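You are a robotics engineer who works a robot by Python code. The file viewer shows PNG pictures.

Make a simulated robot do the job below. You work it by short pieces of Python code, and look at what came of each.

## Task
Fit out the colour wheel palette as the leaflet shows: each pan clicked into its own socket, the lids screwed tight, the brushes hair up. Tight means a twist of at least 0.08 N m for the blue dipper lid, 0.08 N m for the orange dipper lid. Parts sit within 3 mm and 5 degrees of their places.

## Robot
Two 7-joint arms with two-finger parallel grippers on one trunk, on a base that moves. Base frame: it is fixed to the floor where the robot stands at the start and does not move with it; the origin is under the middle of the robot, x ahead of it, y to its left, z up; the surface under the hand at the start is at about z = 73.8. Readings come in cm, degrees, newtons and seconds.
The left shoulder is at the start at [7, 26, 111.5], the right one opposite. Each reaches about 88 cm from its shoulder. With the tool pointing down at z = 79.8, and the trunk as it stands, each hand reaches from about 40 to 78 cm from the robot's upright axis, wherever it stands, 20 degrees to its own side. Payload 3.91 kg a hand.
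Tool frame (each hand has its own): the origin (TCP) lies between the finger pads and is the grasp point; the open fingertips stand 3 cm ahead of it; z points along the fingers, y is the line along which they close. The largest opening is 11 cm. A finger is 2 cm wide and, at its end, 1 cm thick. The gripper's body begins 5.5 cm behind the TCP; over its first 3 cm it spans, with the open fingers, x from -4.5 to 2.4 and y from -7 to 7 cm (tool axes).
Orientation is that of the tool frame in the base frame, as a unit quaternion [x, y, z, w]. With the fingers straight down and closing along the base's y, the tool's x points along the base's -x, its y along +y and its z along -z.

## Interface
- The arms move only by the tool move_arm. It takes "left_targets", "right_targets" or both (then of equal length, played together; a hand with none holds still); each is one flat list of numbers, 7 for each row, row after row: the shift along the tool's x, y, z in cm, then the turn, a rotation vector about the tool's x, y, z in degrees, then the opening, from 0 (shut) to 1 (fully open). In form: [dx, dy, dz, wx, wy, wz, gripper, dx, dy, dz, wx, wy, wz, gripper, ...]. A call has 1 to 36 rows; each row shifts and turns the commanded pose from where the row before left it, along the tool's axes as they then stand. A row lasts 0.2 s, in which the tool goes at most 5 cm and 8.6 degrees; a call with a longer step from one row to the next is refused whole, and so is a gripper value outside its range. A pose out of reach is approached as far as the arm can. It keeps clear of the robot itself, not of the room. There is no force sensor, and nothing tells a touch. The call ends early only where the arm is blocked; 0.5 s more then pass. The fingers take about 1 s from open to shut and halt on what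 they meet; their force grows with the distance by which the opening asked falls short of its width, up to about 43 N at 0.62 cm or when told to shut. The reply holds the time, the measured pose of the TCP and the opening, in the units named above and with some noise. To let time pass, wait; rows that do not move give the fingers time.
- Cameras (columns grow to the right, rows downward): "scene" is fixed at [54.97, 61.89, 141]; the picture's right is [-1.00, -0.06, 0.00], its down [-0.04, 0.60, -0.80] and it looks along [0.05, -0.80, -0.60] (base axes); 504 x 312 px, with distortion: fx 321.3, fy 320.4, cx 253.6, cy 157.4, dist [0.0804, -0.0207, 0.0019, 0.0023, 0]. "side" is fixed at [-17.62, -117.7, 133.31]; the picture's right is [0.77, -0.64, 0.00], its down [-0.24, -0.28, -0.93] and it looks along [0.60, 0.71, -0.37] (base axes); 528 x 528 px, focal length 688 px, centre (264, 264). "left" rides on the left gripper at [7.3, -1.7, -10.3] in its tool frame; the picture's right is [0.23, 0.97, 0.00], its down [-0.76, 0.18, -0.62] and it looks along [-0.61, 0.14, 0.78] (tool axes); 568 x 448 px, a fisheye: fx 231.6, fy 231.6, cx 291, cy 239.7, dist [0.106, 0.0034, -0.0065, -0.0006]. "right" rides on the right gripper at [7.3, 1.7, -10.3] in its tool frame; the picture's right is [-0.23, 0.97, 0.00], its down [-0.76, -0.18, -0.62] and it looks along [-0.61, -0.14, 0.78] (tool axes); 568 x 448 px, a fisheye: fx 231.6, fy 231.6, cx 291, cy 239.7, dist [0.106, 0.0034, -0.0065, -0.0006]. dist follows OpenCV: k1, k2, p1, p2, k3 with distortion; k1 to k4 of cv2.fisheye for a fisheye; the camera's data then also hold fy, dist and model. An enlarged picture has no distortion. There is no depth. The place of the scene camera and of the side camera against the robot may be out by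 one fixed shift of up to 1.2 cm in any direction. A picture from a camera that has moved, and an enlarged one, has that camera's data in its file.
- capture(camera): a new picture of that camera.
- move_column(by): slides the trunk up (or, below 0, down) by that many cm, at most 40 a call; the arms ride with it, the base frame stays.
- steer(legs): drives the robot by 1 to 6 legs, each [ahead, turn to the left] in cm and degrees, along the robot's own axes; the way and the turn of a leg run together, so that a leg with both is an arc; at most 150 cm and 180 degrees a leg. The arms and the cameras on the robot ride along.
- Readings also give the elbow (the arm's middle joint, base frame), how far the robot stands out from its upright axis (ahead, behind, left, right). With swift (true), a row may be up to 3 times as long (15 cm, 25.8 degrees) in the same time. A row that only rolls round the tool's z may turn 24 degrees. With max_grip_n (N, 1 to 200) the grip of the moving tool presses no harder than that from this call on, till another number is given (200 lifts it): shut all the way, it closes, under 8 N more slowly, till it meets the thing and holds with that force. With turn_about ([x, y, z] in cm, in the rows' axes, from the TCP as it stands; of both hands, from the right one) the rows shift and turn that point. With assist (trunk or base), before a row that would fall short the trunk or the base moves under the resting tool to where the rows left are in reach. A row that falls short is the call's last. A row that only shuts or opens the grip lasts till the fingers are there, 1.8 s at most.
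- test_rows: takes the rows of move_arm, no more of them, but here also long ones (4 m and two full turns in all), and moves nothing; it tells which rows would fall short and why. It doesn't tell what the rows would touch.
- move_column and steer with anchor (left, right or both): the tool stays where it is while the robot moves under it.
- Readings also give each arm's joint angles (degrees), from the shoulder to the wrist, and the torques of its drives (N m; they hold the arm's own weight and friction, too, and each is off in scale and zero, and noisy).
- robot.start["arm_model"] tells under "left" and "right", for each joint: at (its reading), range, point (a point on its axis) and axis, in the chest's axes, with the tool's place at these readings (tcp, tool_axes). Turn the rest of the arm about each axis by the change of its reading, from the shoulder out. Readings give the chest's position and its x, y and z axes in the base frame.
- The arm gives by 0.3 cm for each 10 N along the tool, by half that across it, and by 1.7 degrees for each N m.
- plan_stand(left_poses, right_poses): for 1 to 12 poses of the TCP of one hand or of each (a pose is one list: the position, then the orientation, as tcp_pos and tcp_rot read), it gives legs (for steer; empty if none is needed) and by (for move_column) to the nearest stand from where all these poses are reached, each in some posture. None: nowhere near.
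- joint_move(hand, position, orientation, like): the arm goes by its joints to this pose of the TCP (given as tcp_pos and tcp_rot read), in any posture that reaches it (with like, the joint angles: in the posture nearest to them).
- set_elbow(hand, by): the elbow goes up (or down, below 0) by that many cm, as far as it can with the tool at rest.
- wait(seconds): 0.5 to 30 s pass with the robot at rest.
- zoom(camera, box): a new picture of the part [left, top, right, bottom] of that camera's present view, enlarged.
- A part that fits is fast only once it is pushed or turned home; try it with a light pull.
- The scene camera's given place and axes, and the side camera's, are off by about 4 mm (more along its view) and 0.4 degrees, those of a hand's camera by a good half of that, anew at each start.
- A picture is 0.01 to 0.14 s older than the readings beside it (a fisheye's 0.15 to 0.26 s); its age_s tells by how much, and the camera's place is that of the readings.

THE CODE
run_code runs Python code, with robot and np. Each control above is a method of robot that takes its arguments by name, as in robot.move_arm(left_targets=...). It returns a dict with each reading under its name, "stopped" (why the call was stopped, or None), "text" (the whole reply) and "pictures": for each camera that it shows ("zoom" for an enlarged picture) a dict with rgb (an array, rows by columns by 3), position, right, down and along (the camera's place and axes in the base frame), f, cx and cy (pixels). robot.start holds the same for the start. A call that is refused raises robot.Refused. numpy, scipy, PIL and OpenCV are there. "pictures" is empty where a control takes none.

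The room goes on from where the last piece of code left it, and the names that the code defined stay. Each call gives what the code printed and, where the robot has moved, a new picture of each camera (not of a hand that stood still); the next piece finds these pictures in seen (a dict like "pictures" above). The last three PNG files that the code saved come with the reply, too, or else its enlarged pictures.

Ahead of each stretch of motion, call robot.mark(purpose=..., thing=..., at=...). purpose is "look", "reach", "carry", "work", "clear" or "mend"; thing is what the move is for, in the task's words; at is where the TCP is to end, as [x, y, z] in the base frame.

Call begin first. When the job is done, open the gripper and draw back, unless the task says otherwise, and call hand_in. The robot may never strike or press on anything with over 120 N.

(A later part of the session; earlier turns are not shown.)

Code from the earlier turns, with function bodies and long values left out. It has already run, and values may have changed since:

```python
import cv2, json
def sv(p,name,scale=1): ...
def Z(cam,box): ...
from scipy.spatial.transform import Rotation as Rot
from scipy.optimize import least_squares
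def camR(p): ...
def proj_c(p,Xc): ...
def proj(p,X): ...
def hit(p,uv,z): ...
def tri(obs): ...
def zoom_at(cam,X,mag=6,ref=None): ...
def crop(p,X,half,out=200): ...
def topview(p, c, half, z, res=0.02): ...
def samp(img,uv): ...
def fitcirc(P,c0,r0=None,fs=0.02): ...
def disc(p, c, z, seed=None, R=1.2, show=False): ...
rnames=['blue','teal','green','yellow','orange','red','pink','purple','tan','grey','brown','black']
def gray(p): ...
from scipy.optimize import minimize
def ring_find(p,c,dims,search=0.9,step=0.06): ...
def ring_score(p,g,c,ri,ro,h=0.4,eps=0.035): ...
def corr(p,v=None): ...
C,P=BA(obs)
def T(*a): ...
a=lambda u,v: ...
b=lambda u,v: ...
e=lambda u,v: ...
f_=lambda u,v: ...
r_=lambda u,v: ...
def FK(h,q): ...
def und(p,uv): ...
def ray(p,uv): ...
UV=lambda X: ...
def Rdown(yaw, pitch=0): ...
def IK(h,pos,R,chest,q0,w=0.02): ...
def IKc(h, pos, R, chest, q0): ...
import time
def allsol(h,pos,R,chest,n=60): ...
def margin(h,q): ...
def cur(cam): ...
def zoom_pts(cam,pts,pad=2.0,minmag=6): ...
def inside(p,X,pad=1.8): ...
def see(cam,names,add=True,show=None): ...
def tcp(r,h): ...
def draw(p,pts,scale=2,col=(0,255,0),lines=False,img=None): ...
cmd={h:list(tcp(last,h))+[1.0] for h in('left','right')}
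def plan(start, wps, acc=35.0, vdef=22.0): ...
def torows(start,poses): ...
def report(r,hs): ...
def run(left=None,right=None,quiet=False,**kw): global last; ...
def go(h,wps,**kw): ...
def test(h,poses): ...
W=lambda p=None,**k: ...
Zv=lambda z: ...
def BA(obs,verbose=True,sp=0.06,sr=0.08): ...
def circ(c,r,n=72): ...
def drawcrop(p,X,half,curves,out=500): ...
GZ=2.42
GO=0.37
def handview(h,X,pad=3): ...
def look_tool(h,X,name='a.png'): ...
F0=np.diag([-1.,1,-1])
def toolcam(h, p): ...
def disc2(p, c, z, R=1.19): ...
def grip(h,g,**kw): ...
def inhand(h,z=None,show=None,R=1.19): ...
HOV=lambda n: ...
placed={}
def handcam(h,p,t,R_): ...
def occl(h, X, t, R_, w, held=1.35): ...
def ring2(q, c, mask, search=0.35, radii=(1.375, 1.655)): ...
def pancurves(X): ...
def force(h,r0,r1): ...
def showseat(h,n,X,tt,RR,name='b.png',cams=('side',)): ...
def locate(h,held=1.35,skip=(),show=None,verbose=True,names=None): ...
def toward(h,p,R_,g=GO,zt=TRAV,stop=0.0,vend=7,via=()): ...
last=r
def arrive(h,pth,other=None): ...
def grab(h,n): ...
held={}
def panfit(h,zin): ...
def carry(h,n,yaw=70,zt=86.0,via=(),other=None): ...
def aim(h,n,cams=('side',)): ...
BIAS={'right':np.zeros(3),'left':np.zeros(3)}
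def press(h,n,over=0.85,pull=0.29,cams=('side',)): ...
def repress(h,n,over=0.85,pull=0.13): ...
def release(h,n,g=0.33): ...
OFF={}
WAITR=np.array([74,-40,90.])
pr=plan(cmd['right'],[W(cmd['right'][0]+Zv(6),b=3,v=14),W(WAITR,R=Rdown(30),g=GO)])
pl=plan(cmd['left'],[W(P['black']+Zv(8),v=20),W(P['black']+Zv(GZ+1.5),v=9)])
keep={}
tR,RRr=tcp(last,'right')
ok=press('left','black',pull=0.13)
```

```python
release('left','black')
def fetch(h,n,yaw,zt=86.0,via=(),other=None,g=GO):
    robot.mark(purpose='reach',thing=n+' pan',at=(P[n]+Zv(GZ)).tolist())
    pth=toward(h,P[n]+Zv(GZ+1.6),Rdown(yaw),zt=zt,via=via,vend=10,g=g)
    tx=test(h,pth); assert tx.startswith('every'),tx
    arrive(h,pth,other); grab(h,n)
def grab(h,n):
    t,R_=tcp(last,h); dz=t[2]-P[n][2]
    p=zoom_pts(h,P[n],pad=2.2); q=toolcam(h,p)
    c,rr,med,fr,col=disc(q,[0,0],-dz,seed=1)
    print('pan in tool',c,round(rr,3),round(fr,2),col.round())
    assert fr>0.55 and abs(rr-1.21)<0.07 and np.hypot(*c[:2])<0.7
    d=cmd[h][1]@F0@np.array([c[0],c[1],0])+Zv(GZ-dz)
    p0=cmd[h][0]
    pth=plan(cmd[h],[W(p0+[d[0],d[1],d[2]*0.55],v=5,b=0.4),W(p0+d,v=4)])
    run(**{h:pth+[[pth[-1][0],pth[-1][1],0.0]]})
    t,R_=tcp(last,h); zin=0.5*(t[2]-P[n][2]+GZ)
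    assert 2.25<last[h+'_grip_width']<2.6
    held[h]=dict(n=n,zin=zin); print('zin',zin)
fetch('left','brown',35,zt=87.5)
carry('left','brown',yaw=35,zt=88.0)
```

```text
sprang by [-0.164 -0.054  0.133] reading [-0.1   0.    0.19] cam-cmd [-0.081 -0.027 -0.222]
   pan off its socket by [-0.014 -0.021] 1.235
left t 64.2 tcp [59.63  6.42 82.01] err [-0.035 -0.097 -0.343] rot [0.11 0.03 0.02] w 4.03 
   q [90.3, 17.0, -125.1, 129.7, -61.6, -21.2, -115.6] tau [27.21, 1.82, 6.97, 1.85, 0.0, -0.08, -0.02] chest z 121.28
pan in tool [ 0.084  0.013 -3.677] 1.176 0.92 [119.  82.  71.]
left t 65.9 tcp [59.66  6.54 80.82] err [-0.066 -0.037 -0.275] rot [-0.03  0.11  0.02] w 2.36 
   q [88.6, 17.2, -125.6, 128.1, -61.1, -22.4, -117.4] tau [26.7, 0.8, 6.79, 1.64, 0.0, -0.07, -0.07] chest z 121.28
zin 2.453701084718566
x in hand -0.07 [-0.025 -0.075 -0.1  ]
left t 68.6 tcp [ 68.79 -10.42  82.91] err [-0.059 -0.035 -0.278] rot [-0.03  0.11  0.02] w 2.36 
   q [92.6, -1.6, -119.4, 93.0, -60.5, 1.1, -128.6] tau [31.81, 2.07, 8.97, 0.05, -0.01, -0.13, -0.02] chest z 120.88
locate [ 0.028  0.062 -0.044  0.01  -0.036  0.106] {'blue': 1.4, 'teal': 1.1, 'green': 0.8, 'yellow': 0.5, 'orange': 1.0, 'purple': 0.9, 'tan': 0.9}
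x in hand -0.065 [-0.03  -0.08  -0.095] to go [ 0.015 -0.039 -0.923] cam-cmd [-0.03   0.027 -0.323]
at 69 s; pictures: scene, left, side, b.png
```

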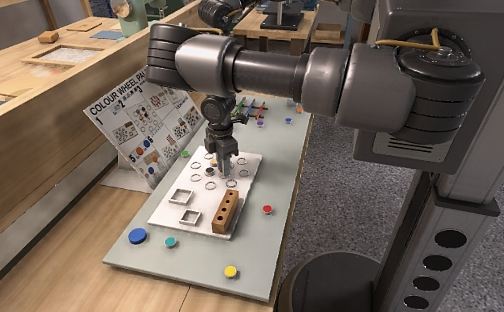

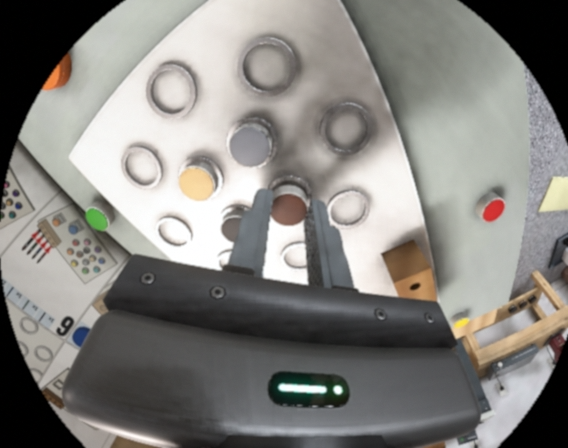

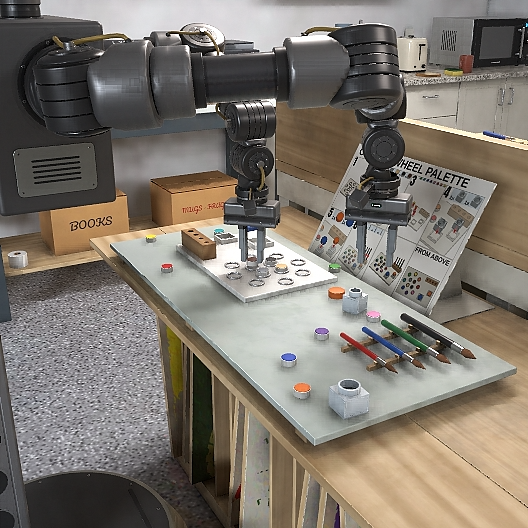

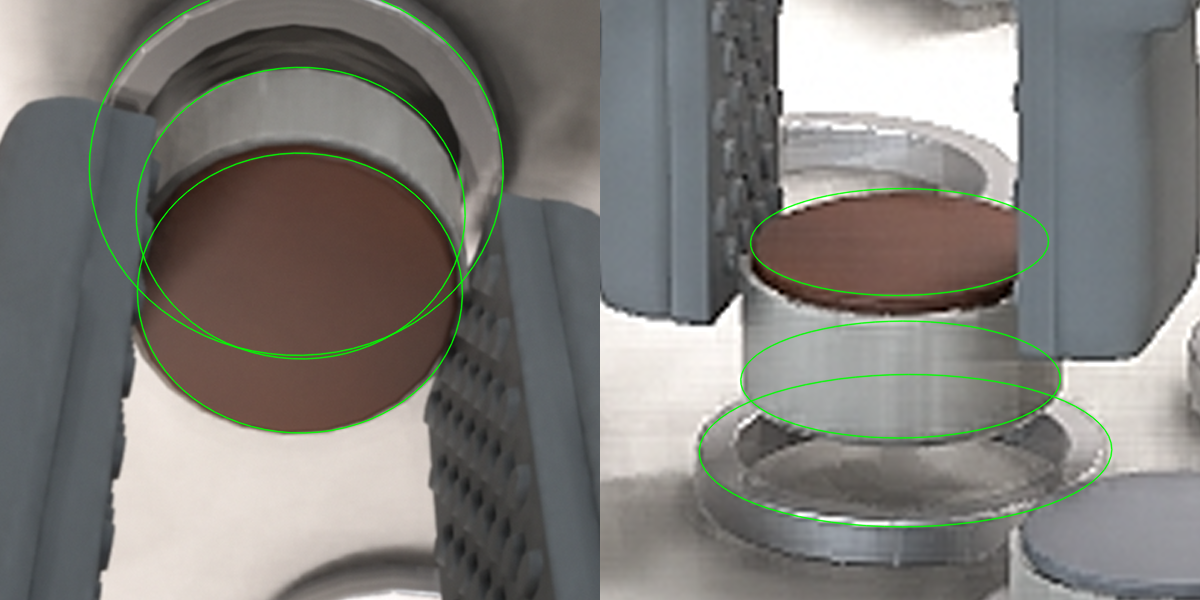

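```python
held['left']['d']+=np.array([-0.015,0.015,0.03])
ok=press('left','brown',pull=0.13); print(ok)
```

```text
left t 69.9 tcp [ 68.83 -10.44  82.18] err [-0.018 -0.032  0.734] rot [-0.14  0.07  0.02] w 2.44 
   q [91.5, -1.9, -120.0, 91.7, -59.9, 0.7, -129.4] tau [20.84, 1.11, 3.07, -0.19, 0.08, -0.52, -0.07] chest z 120.94
   press force [  1.262  -2.456 -29.213]
locate [ 0.008  0.025 -0.219  0.017  0.018  0.053] {'blue': 0.6, 'teal': 2.1, 'green': 1.8, 'yellow': 3.9, 'orange': 11.5, 'purple': 0.1, 'tan': 1.5}
   pressed: pan-seat [ 0.004 -0.022  0.018]
left t 71.0 tcp [ 68.84 -10.42  82.18] err [-0.008 -0.012 -0.234] rot [-0.22 -0.07 -0.09] w 2.44 
   q [91.7, -1.7, -119.8, 92.5, -59.8, 0.3, -129.0] tau [32.45, 3.06, 8.18, -0.36, -0.7, -0.03, -0.14] chest z 120.85
   pull force [1.175 2.147 0.879]
locate [ 0.298  0.001 -0.099 -0.001  0.08   0.078] {'blue': 0.6, 'teal': 1.1, 'green': 0.4, 'yellow': 0.3, 'orange': 17.0, 'purple': 5.7, 'tan': 13.6}
   moved under pull [ 0.3   -0.004  0.12 ] reading 0.0
False
at 71 s; pictures: scene, left, side, b.png
```

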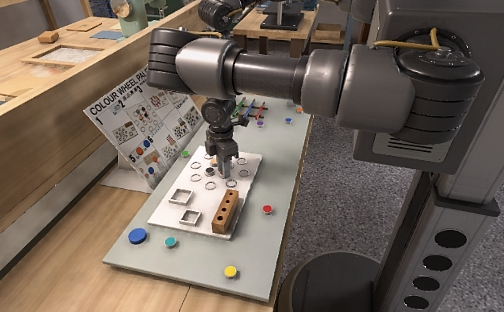

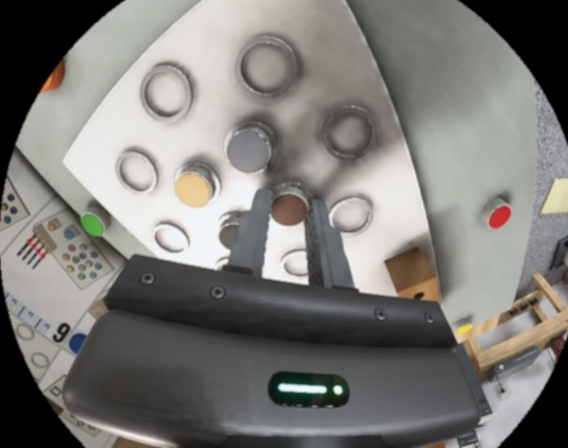

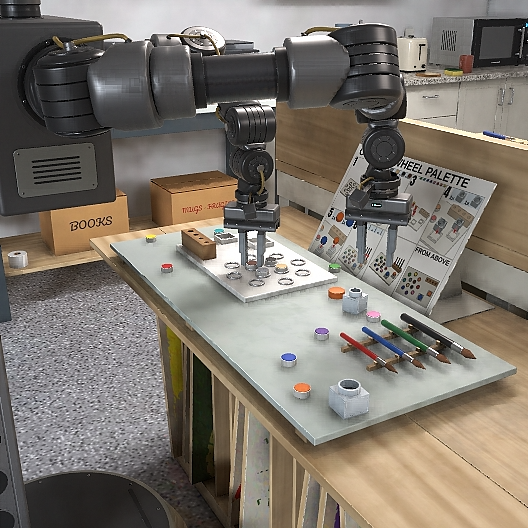

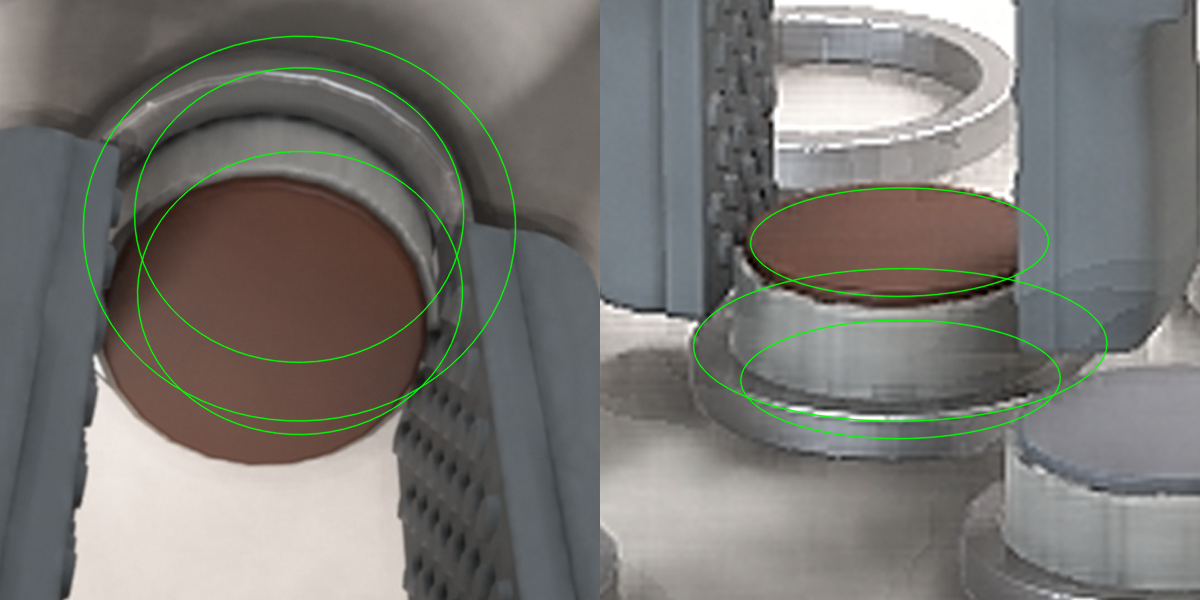

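```python
def locate(h,held=1.35,skip=(),show=None,verbose=True,names=None):
    t,R_=tcp(last,h); w=last[h+'_grip_width']
    mask=lambda X:occl(h,X,t,R_,w,held)
    pics=[]
    for n in (names or rnames):
        if n in skip: continue
        X=P['S'+n] if n not in placed else placed[n]
        if np.mean(mask(circ(X,1.5,24)))>(0.45 if n not in placed else 0.3): continue
        p=zoom_pts(h,X,pad=2.2)
        if inside(handcam(h,p,t,R_),X,1.3): pics.append((n,X,p))
    pose=lambda v:(t+v[:3],Rot.from_rotvec(np.radians(v[3:])).as_matrix()@R_)
    # joint coarse search
    g1=np.arange(-0.32,0.33,0.04); G=np.array([[x,y,z] for x in g1 for y in g1 for z in np.arange(-0.3,0.31,0.075)]); tot=np.zeros(len(G))
    a=np.linspace(0,2*np.pi,48,endpoint=False); u=np.c_[np.cos(a),np.sin(a),0*a]
    for n,X,p in pics:
        q=handcam(h,p,t,R_); g=cv2.GaussianBlur(np.log(np.asarray(p['rgb']).astype(np.float32)+15),(0,0),1.0)
        for r_ in ((1.375,1.655) if n not in placed else (1.2,)):
            U=u[~mask(X+u*r_)]
            if len(U)<5: continue
            S1=samp(g,proj(q,(X+U*(r_+0.04)-G[:,None]).reshape(-1,3))); S0=samp(g,proj(q,(X+U*(r_-0.04)-G[:,None]).reshape(-1,3)))
            tot+=np.sqrt(np.linalg.norm(S1-S0,axis=1)+0.01).reshape(len(G),-1).sum(1)*(1 if n not in placed else 1.5)
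    v=np.r_[G[tot.argmax()],0,0,0]
    for it in range(2):
        ob=[]
        for n,X,p in pics:
            q=handcam(h,p,*pose(v))
            if n in placed:
                if n=='grey': continue
                c,rr,med,fr,col=disc(q,X,X[2],seed=1); s=rr
                if fr<0.65 or abs(rr-1.2)>0.05: continue
            else:
                c,s,fr=ring2(q,X,mask,search=0.05)
                if c is None: continue
            ob.append((n,X,p,proj(q,c)[0],s,fr))
        def f(v):
            o=[(hit(handcam(h,p,*pose(v)),uv,X[2])[0]-X)[:2]/(0.015 if n not in placed else 0.025) for n,X,p,uv,s,fr in ob]
            return np.r_[np.ravel(o),v[:3]/np.array([0.15,0.15,0.08]),v[3:]/0.1]
        s=least_squares(f,v,loss='soft_l1',f_scale=1.5); s=least_squares(f,s.x,loss='cauchy',f_scale=1.5); v=s.x
    res={o[0]:round(float(np.linalg.norm(s.fun[2*i:2*i+2])),1) for i,o in enumerate(ob)}
    if verbose: print('locate',v,res)
    return pose(v)+(res,)
t0=time.time()
t2,R2,res=locate('left',skip=['brown']); print(t2-held['left']['t1'],t2-cmd['left'][0],time.time()-t0); held['left']['t2']=t2
showseat('left','brown',P['Sbrown']+Zv(0.88),t2,R2)
```

```text
locate [ 0.187  0.083  0.042  0.027 -0.762  0.179] {'blue': 0.3, 'teal': 2.4, 'green': 1.7, 'yellow': 0.4, 'orange': 10.0, 'purple': 0.7, 'tan': 19.6}
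[0.188 0.078 0.261] [ 0.178  0.071 -0.191] 22.209068775177002
at 71 s; pictures: b.png
```

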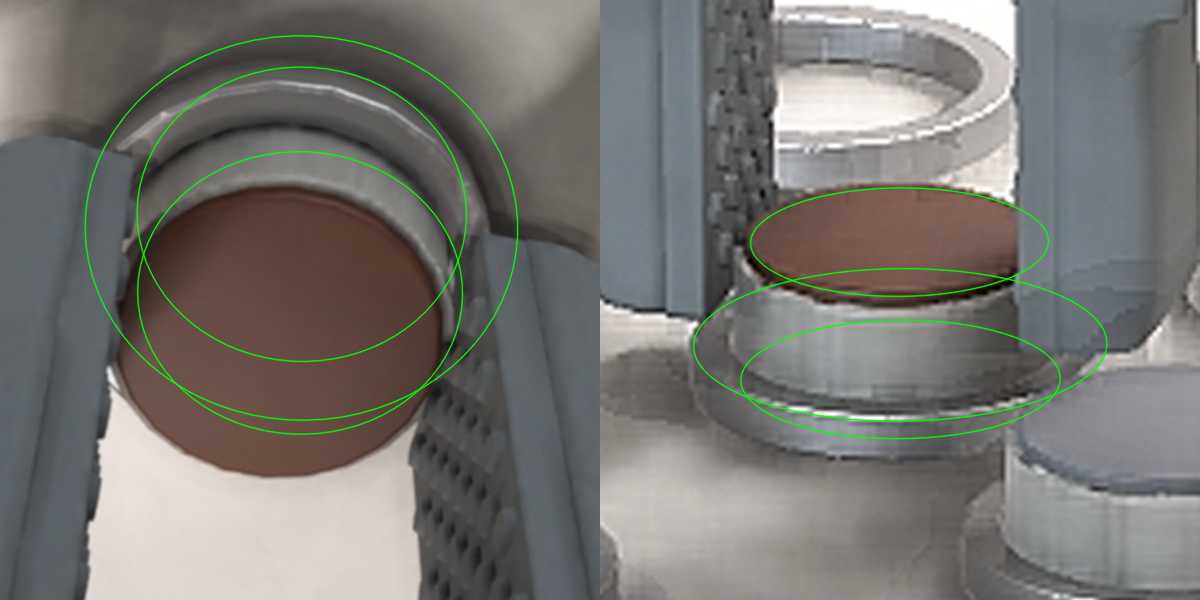

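```python
t1=held['left']['t1']; _,R1=tcp(last,'left'); ims=[]
for n in ['blue','teal','green','yellow','orange','purple','tan','grey']:
    X=P['S'+n] if n not in placed else placed[n]
    q=handcam('left',zoom_pts('left',X,pad=2.2),t1,R1)
    im=topview(q,X,2.4,X[2],0.012)[0].copy()
    for rad in ((1.375,1.655) if n not in placed else (1.2,)):
        for a_ in range(0,360,15): cv2.circle(im,(int(199.5+rad/0.012*np.cos(np.radians(a_))),int(199.5+rad/0.012*np.sin(np.radians(a_)))),1,(0,255,0),-1)
    ims.append(im)
sv(np.vstack([np.hstack(ims[:4]),np.hstack(ims[4:])]),'a.png')
```

```text
at 71 s; pictures: a.png
```

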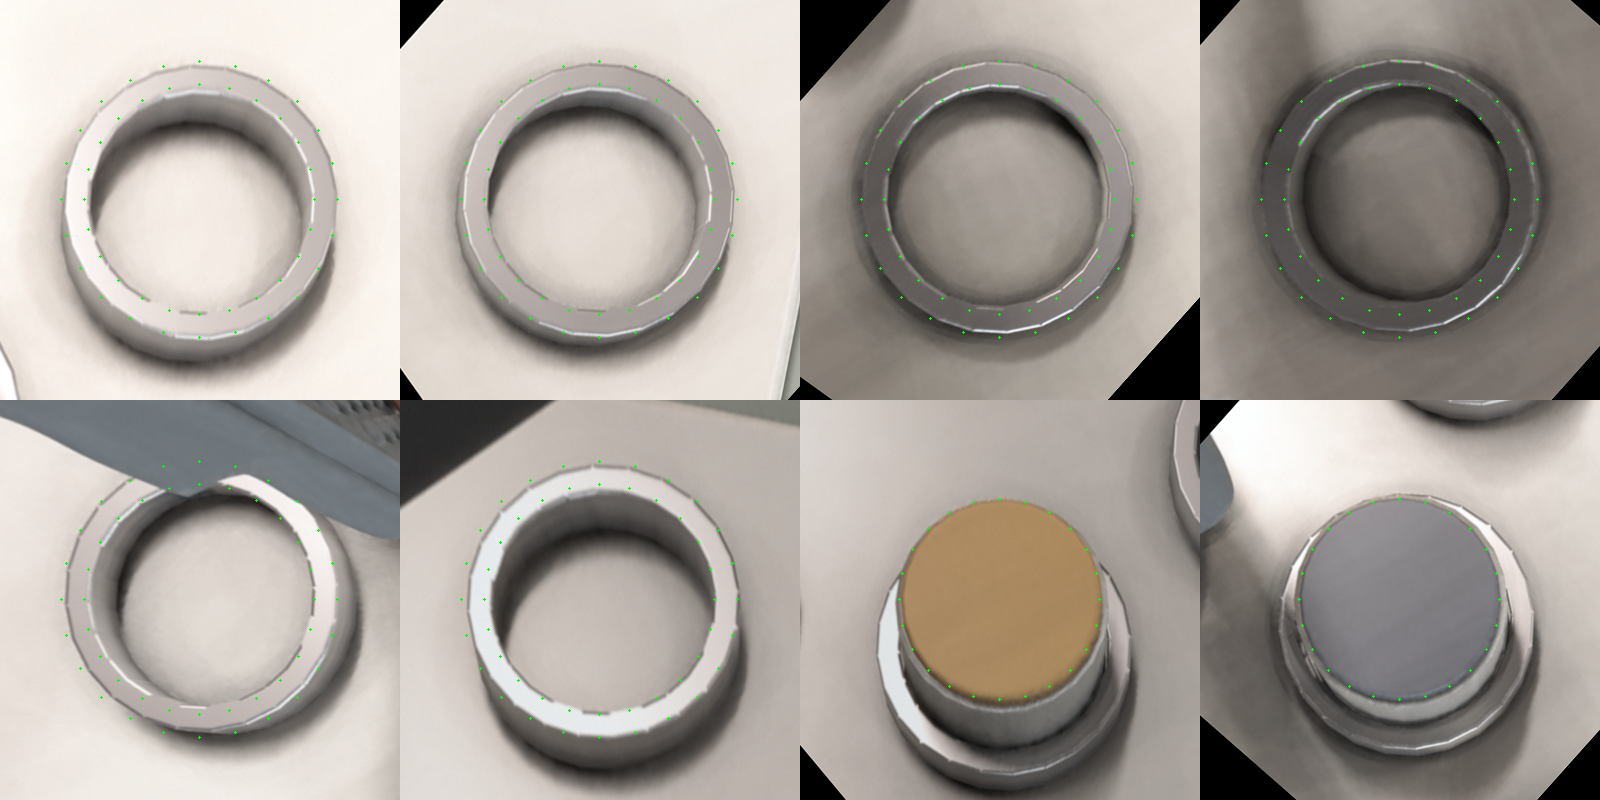

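```python
def energy(p):
    if 'E' not in p:
        g=np.log(np.asarray(p['rgb']).astype(np.float32)+15)
        e=np.linalg.norm(cv2.GaussianBlur(g,(0,0),0.8)-cv2.GaussianBlur(g,(0,0),2.2),axis=2)
        p['E']=np.sqrt(cv2.GaussianBlur(e,(0,0),2.0)+0.002)
    return p['E']
RAD=(1.362,1.635)
def ring2(q,c,mask,search=0.05,radii=None):
    radii=radii or RAD; g=q['E']
    a=np.linspace(0,2*np.pi,120,endpoint=False); u=np.c_[np.cos(a),np.sin(a),0*a]
    ok=[~mask(c+u*r) for r in radii]; H,Wd=g.shape
    for k,r in enumerate(radii):
        uv=proj(q,c+u*r); ok[k]&=(uv>8).all(1)&(uv[:,0]<Wd-8)&(uv[:,1]<H-8)
    fr=np.mean(ok)
    if fr<0.55: return None,0,fr
    U=np.vstack([u[o]*r for o,r in zip(ok,radii)])
    sc=lambda d:np.mean(samp(g,proj(q,c+np.r_[d,0]+U)))
    gs=np.arange(-search,search+1e-6,0.025)
    s0,d0=max((sc([x,y]),(x,y)) for x in gs for y in gs)
    o=minimize(lambda d:-sc(d),d0,method='Nelder-Mead',options=dict(xatol=1e-3,fatol=1e-5,initial_simplex=np.array(d0)+np.array([[0,0],[.02,0],[0,.02]])))
    return c+np.r_[o.x,0],-o.fun,fr
def locate(h,held=1.35,skip=(),show=None,verbose=True,names=None):
    t,R_=tcp(last,h); w=last[h+'_grip_width']
    mask=lambda X:occl(h,X,t,R_,w,held)
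    pics=[]
    for n in (names or rnames):
        if n in skip: continue
        X=P['S'+n] if n not in placed else placed[n]
        if np.mean(mask(circ(X,1.5,24)))>(0.45 if n not in placed else 0.3): continue
        p=zoom_pts(h,X,pad=2.2)
        if inside(handcam(h,p,t,R_),X,1.3): energy(p); pics.append((n,X,p))
    pose=lambda v:(t+v[:3],Rot.from_rotvec(np.radians(v[3:])).as_matrix()@R_)
    g1=np.arange(-0.32,0.33,0.04); G=np.array([[x,y,z] for x in g1 for y in g1 for z in np.arange(-0.3,0.31,0.06)]); tot=np.zeros(len(G))
    a=np.linspace(0,2*np.pi,48,endpoint=False); u=np.c_[np.cos(a),np.sin(a),0*a]
    for n,X,p in pics:
        q=handcam(h,p,t,R_)
        for r_ in (RAD if n not in placed else (1.21,)):
            U=u[~mask(X+u*r_)]
            if len(U)<5: continue
            tot+=samp(p['E'],proj(q,(X+U*r_-G[:,None]).reshape(-1,3))).reshape(len(G),-1).sum(1)*(1 if n not in placed else 1.5)
    v=np.r_[G[tot.argmax()],0,0,0]
    for it in range(2):
        ob=[]
        for n,X,p in pics:
            q=handcam(h,p,*pose(v))
            if n in placed:
                if n=='grey': continue
                c,rr,med,fr,col=disc(q,X,X[2],seed=1); s=rr
                if fr<0.65 or abs(rr-1.2)>0.05: continue
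            else:
                c,s,fr=ring2(q,X,mask,search=0.05)
                if c is None: continue
            ob.append((n,X,p,proj(q,c)[0],s,fr))
        def f(v):
            o=[(hit(handcam(h,p,*pose(v)),uv,X[2])[0]-X)[:2]/(0.015 if n not in placed else 0.02) for n,X,p,uv,s,fr in ob]
            return np.r_[np.ravel(o),v[:3]/np.array([0.15,0.15,0.1]),v[3:]/0.1]
        s=least_squares(f,v,loss='soft_l1',f_scale=1.5); v=s.x
    res={o[0]:round(float(np.linalg.norm(s.fun[2*i:2*i+2])),1) for i,o in enumerate(ob)}
    if verbose: print('locate',v,res)
    return pose(v)+(res,)
t2,R2,res=locate('left',skip=['brown']); print(t2-held['left']['t1'],t2-cmd['left'][0]); held['left']['t2']=t2
showseat('left','brown',P['Sbrown']+Zv(0.88),t2,R2)
```

```text
locate [-0.061  0.004 -0.172 -0.003 -0.042  0.198] {'blue': 0.6, 'teal': 0.3, 'green': 0.2, 'yellow': 1.1, 'orange': 0.4, 'purple': 0.1, 'tan': 1.0}
[-0.059 -0.002  0.047] [-0.069 -0.008 -0.406]
at 71 s; pictures: b.png
```

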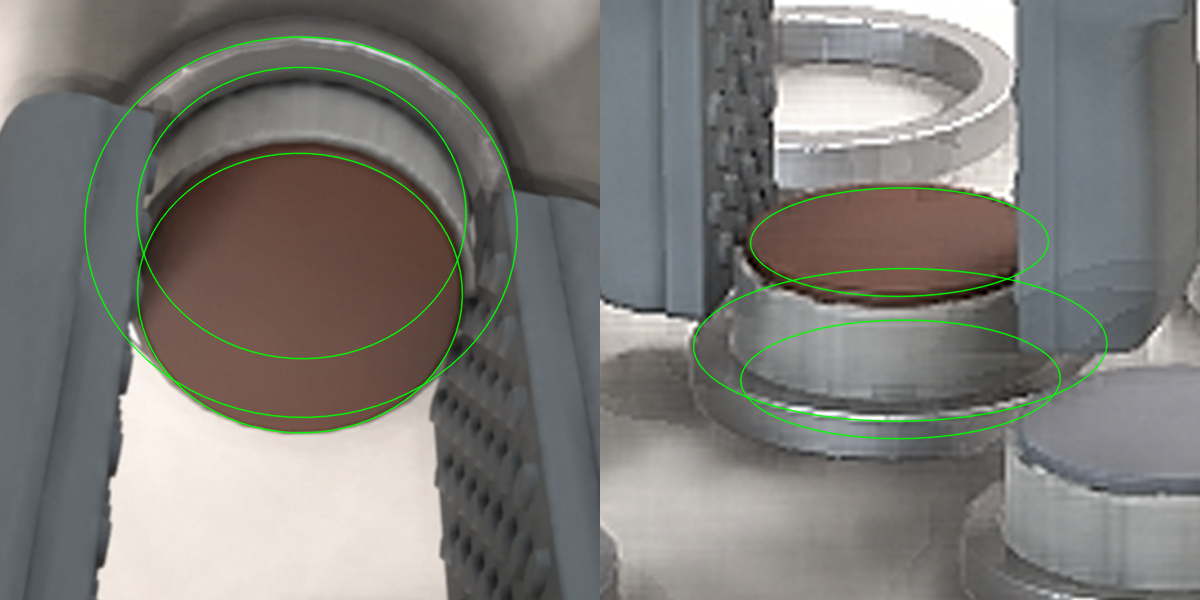

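```python
release('left','brown')
pl=toward('left',P['teal']+Zv(7.5),Rdown(70),zt=88.5,vend=14)
robot.mark(purpose='reach',thing='green pan',at=(P['green']+Zv(GZ)).tolist())
pr=[cmd['right']]*4+plan(cmd['right'],[W(P['green']+[-0.5,0,8.5],R=Rdown(16),b=3.5),W(P['green']+Zv(GZ+1.6),v=9)])
print(robot.test_rows(left_targets=torows(cmd['left'],(pl+[pl[-1]]*20)[:20]),right_targets=torows(cmd['right'],(pr+[pr[-1]]*20)[:20]))['text'],len(pl),len(pr))
```

```text
sprang by [0.048 0.082 0.116] reading [0.03 0.   0.02] cam-cmd [-0.021  0.074 -0.29 ]
   pan off its socket by [ 0.009 -0.002] 1.219
every row is in reach 11 13
at 72 s; pictures: scene, left, side, 818_zoom.png, 820_zoom.png, 822_zoom.png
```

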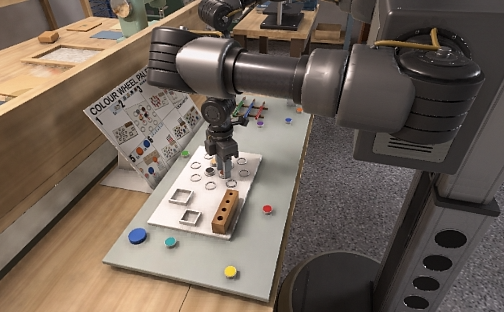

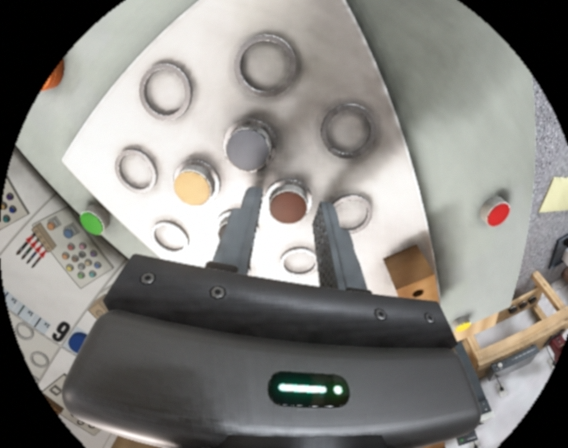

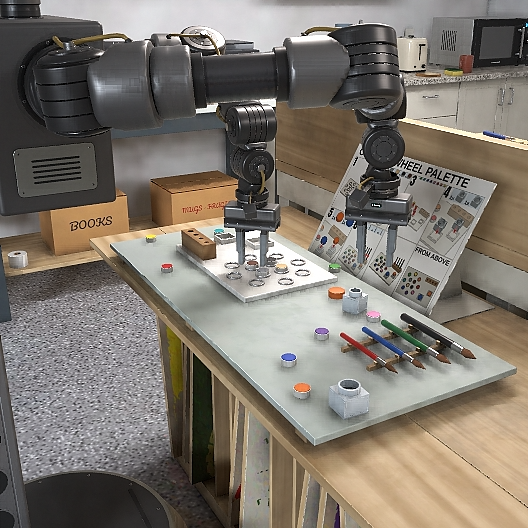

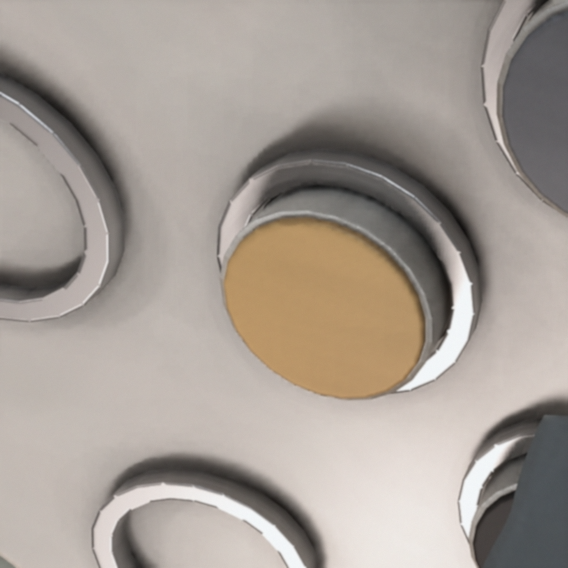

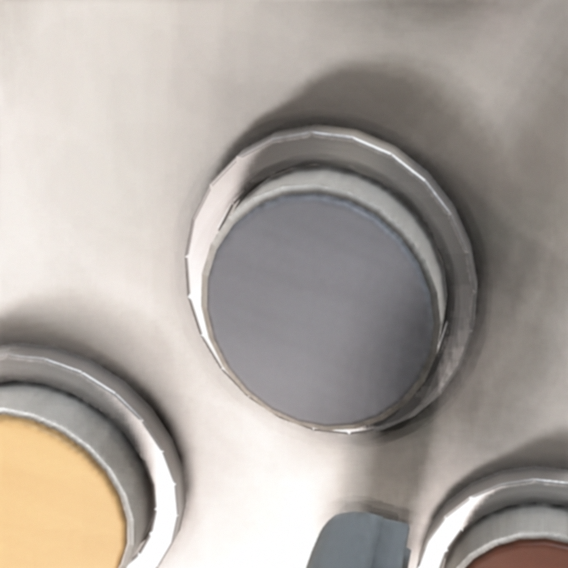

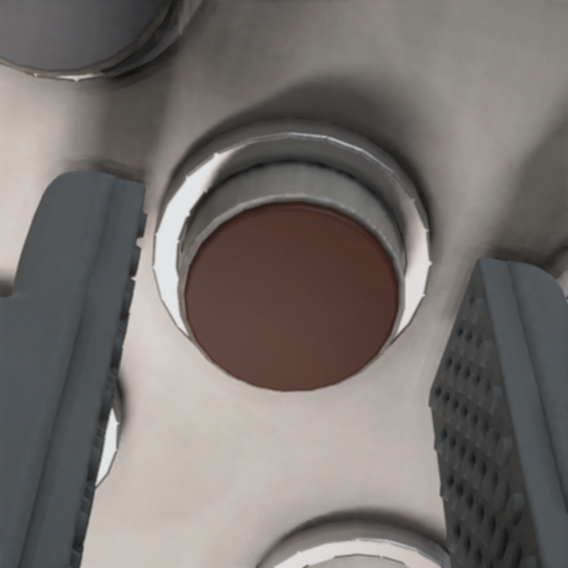

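```python
arrive('right',pr,pl)
grab('right','green')
BIAS['right']=np.array([0,0.12,0])
carry('right','green',yaw=55,zt=85.5)
```

```text
left t 74.9 tcp [78.33 14.44 85.67] err [ 0.006  0.002 -0.163] rot [-0.13  0.19 -0.2 ] w 4.12 
   q [98.8, 34.4, -124.0, 102.5, -60.3, 1.3, -121.8] tau [30.42, -0.18, 8.83, -0.75, 0.03, -0.03, -0.1] chest z 120.61
right t 74.9 tcp [ 83.09 -20.7   82.24] err [-0.02   0.151 -0.113] rot [ 0.02 -0.11 -0.02] w 4.04 
   q [85.5, -8.0, -118.4, 41.5, -67.5, 17.3, 115.9] tau [24.94, -0.7, 6.21, -2.34, -0.09, 0.07, -0.02] chest z 120.61
pan in tool [ 0.049 -0.182 -3.907] 1.185 1.0 [ 84. 138.  67.]
right t 76.6 tcp [ 83.11 -20.9   80.73] err [-0.098  0.113 -0.135] rot [ 0.02 -0.11 -0.02] w 2.4 
   q [83.8, -9.0, -119.7, 38.5, -66.4, 18.0, 114.6] tau [24.55, -0.89, 5.6, -2.33, -0.14, 0.17, -0.03] chest z 120.61
zin 2.4087010847185715
x in hand -0.03 [ 0.025 -0.005 -0.06 ]
right t 79.1 tcp [ 63.97 -17.49  82.87] err [-0.19   0.068 -0.133] rot [-0.05  0.1  -0.08] w 2.39 
   q [88.4, 6.8, -112.1, 104.1, -68.8, -6.7, 119.3] tau [20.2, -0.15, 8.83, 0.38, -0.1, 0.15, -0.04] chest z 120.64
locate [ 0.1    0.062 -0.002 -0.     0.008  0.027] {'blue': 0.3, 'teal': 0.3}
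x in hand 0.015 [ 0.03 -0.01 -0.04] to go [ 0.064 -0.051 -0.97 ] cam-cmd [-0.089  0.13  -0.135]
at 79 s; pictures: scene, right, left, side, b.png
```

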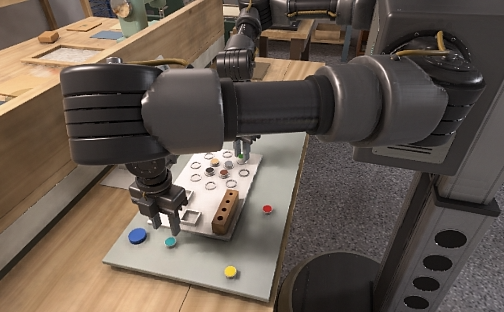

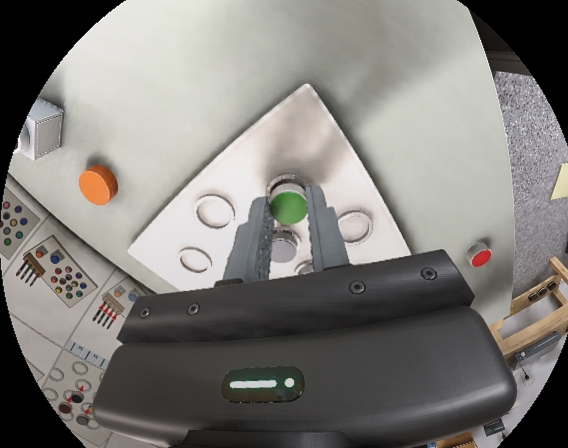

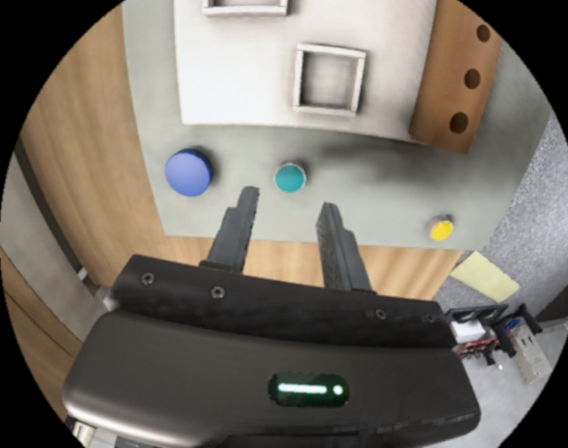

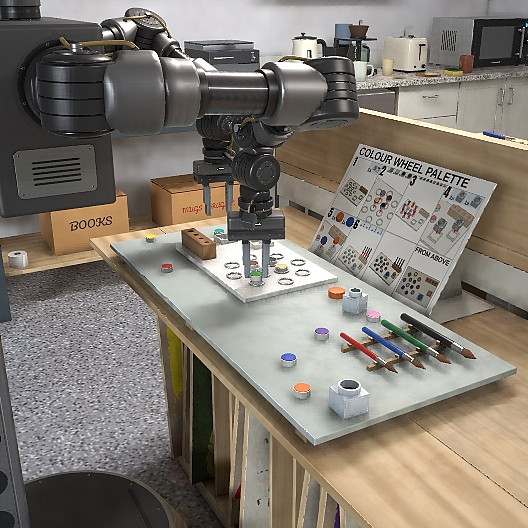

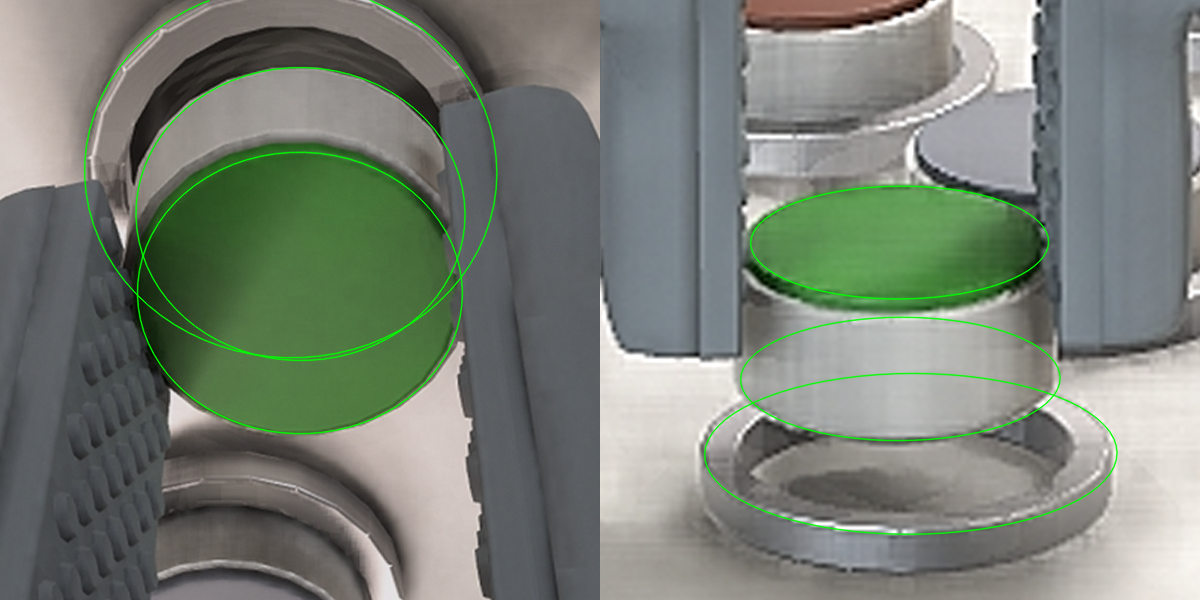

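```python
tL,RL=tcp(last,'left')
for k,X,pad in (('lidB',[86.9,12.8,78.4],3),('frS',[75,7.1,79.4],3.5),('teal',P['teal'],2)):
    keep['w2',k]=handcam('left',zoom_pts('left',np.array(X,float),pad=pad),tL,RL)
ok=press('right','green',pull=0.13); print(ok)
if ok: release('right','green')
```

```text
right t 80.7 tcp [ 64.11 -17.52  81.95] err [-0.114  0.088  0.767] rot [-0.1  -0.05  0.03] w 2.4 
   q [87.2, 6.8, -112.6, 102.8, -68.1, -7.7, 117.9] tau [13.8, -0.02, 4.54, -1.17, 0.17, -0.25, -0.01] chest z 120.66
   press force [  3.221   0.814 -20.558]
locate [-0.027  0.04  -0.009  0.001  0.002  0.012] {'blue': 0.2, 'teal': 0.1}
   pressed: pan-seat [-0.045 -0.004  0.043]
right t 81.8 tcp [ 64.15 -17.54  82.32] err [-0.074  0.068  0.114] rot [ 0.1   0.05 -0.13] w 2.4 
   q [87.5, 6.9, -112.2, 103.3, -68.6, -7.5, 118.5] tau [20.01, -0.76, 8.28, -0.54, -0.16, 0.18, -0.14] chest z 120.64
   pull force [ 1.876  0.692 -2.891]
locate [-0.036  0.047 -0.09   0.001  0.029  0.037] {'blue': 0.6, 'teal': 0.5}
   moved under pull [ 0.031 -0.013  0.289] reading 0.37
False
at 82 s; pictures: scene, right, side, b.png
```

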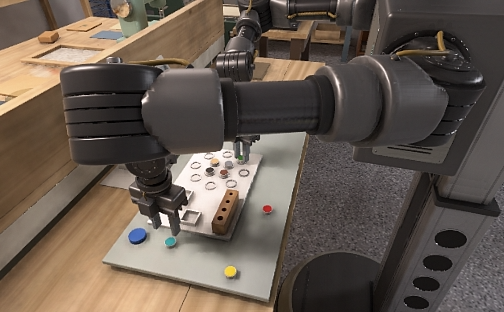

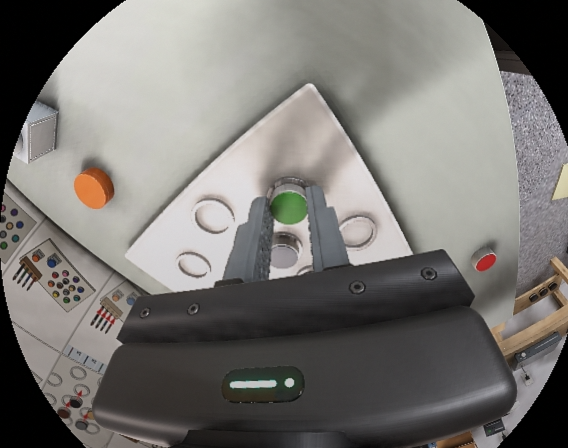

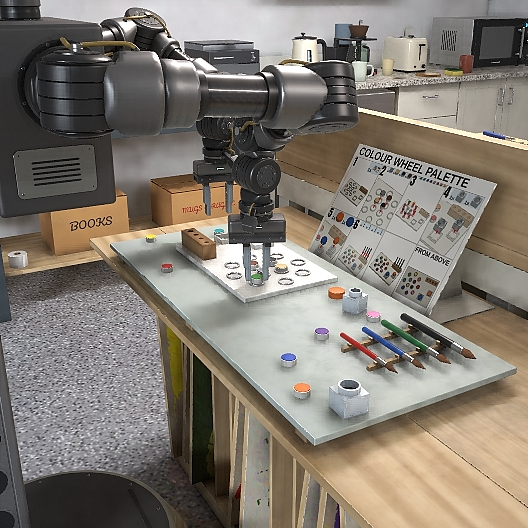

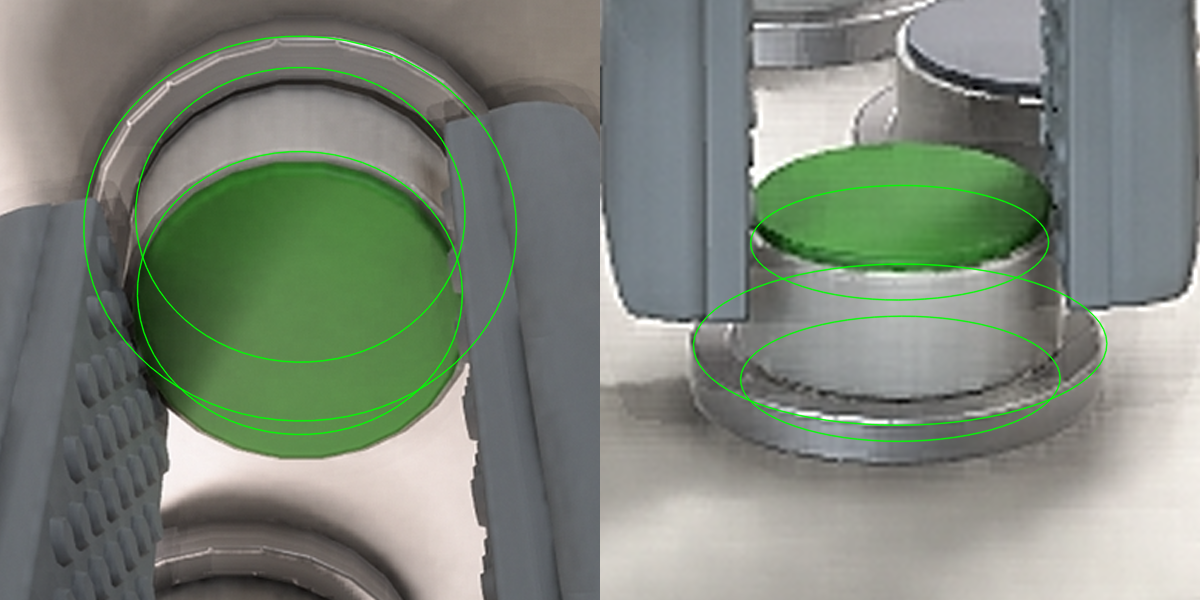

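```python
ok=repress('right','green',pull=0.11); print(ok)
if ok: release('right','green')
```

```text
right t 82.9 tcp [ 64.1  -17.6   83.56] err [-0.092 -0.004  0.054] rot [ 0.1   0.05 -0.13] w 2.4 
   q [88.8, 7.1, -111.3, 104.6, -69.5, -6.4, 119.4] tau [20.55, -0.68, 8.85, -0.04, -0.17, 0.13, -0.07] chest z 120.65
locate [ 0.017  0.113 -0.027  0.003  0.013  0.034] {'blue': 0.5, 'teal': 0.4}
x in hand -0.025 [ 0.03   0.    -0.045] to go [ 0.027  0.019 -1.635] cam-cmd [-0.075  0.108  0.027]
right t 84.6 tcp [ 64.18 -17.6   82.  ] err [-0.039 -0.023  0.979] rot [-0.15  0.05 -0.08] w 2.4 
   q [87.5, 6.4, -113.3, 102.5, -67.5, -7.3, 117.9] tau [13.26, -1.02, 5.31, -0.8, 0.96, -0.39, -0.06] chest z 120.52
   press force [  2.33    2.875 -21.123]
locate [-0.074  0.118 -0.071 -0.021 -0.034  0.101] {'blue': 0.8, 'teal': 0.3, 'yellow': 0.4}
   pressed: pan-seat [-0.035 -0.025  0.031]
right t 85.8 tcp [ 64.22 -17.51  82.1 ] err [0.001 0.067 0.088] rot [ 0.    0.   -0.08] w 2.46 
   q [87.8, 6.7, -112.9, 103.3, -67.8, -7.4, 118.6] tau [20.74, 0.01, 8.89, 0.1, -0.13, 0.2, -0.03] chest z 120.55
   pull force [-0.354 -0.903  0.971]
locate [-0.117  0.039 -0.22  -0.027 -0.003  0.09 ] {'blue': 0.5, 'teal': 0.3, 'yellow': 0.4}
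   moved under pull [-0.004  0.011 -0.049] reading 0.1
False
at 86 s; pictures: scene, side, b.png
```

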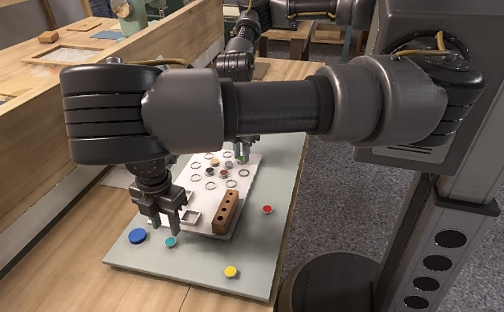

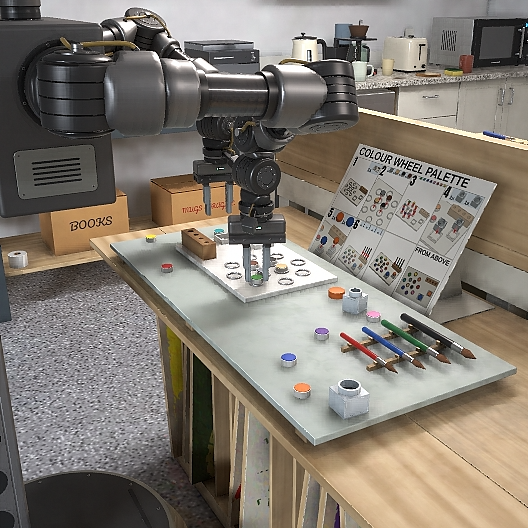

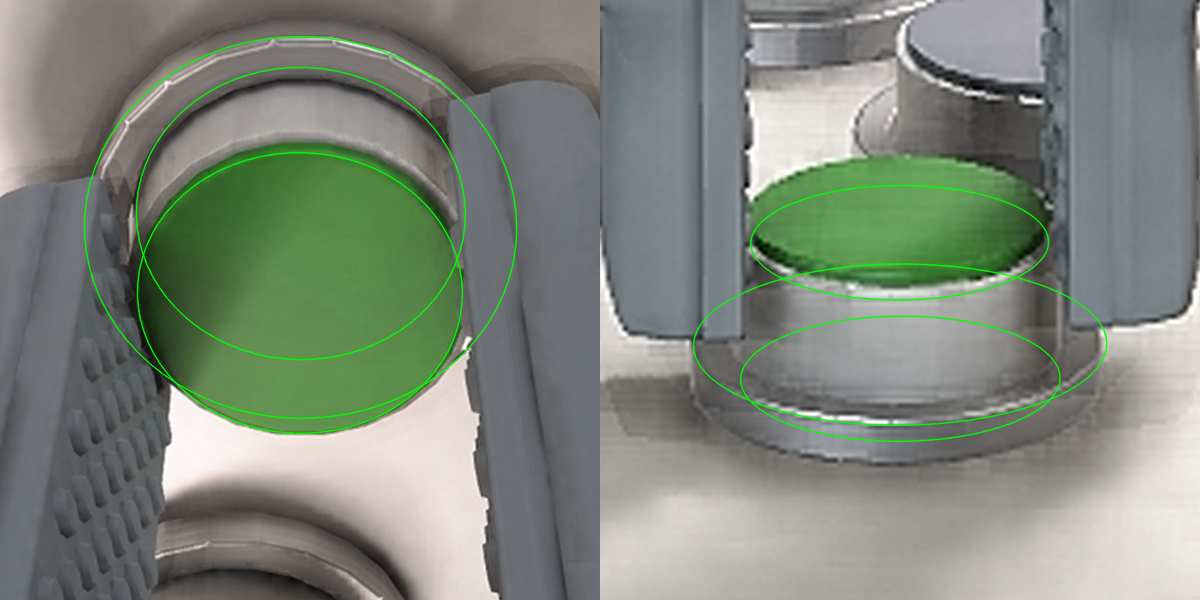

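```python
report(last,['left'])
H=held['right']
for k in ('r0','r1','r2'): print(k,H[k]['left_tcp_pos'],H[k]['chest position'],H[k]['trunk travel left (down, up)'],H[k]['right_tcp_pos'],H[k]['right_joint angles'])
def fkw(r,h):
    t,R_,_,_=FK(h,np.array(r[h+'_joint angles'])); return Rot.from_euler('z',-12.15,degrees=True).as_matrix()@t
for k in ('r0','r1','r2'): print(fkw(H[k],'right'))
```

```text
left t 85.8 tcp [78.4  14.54 85.63] err [ 0.076  0.102 -0.203] rot [-0.13  0.19 -0.2 ] w 4.12 
   q [98.8, 34.4, -123.9, 102.5, -60.3, 1.3, -121.8] tau [29.98, -0.01, 8.83, -0.75, 0.12, -0.13, -0.08] chest z 120.55
r0 [78.43, 14.52, 85.59] [22.66, -2.5, 120.65] [-71.6, 22.4] [64.1, -17.6, 83.56] [88.8, 7.1, -111.3, 104.6, -69.5, -6.4, 119.4]
r1 [78.24, 14.55, 85.67] [22.44, -2.33, 120.52] [-71.6, 22.4] [64.18, -17.6, 82.0] [87.5, 6.4, -113.3, 102.5, -67.5, -7.3, 117.9]
r2 [78.4, 14.54, 85.63] [22.79, -2.34, 120.55] [-71.6, 22.4] [64.22, -17.51, 82.1] [87.8, 6.7, -112.9, 103.3, -67.8, -7.4, 118.6]
[ 41.403 -15.142 -37.028]
[ 41.559 -15.088 -38.772]
[ 41.469 -15.121 -38.385]
at 86 s; pictures: none, as the robot has not moved
```

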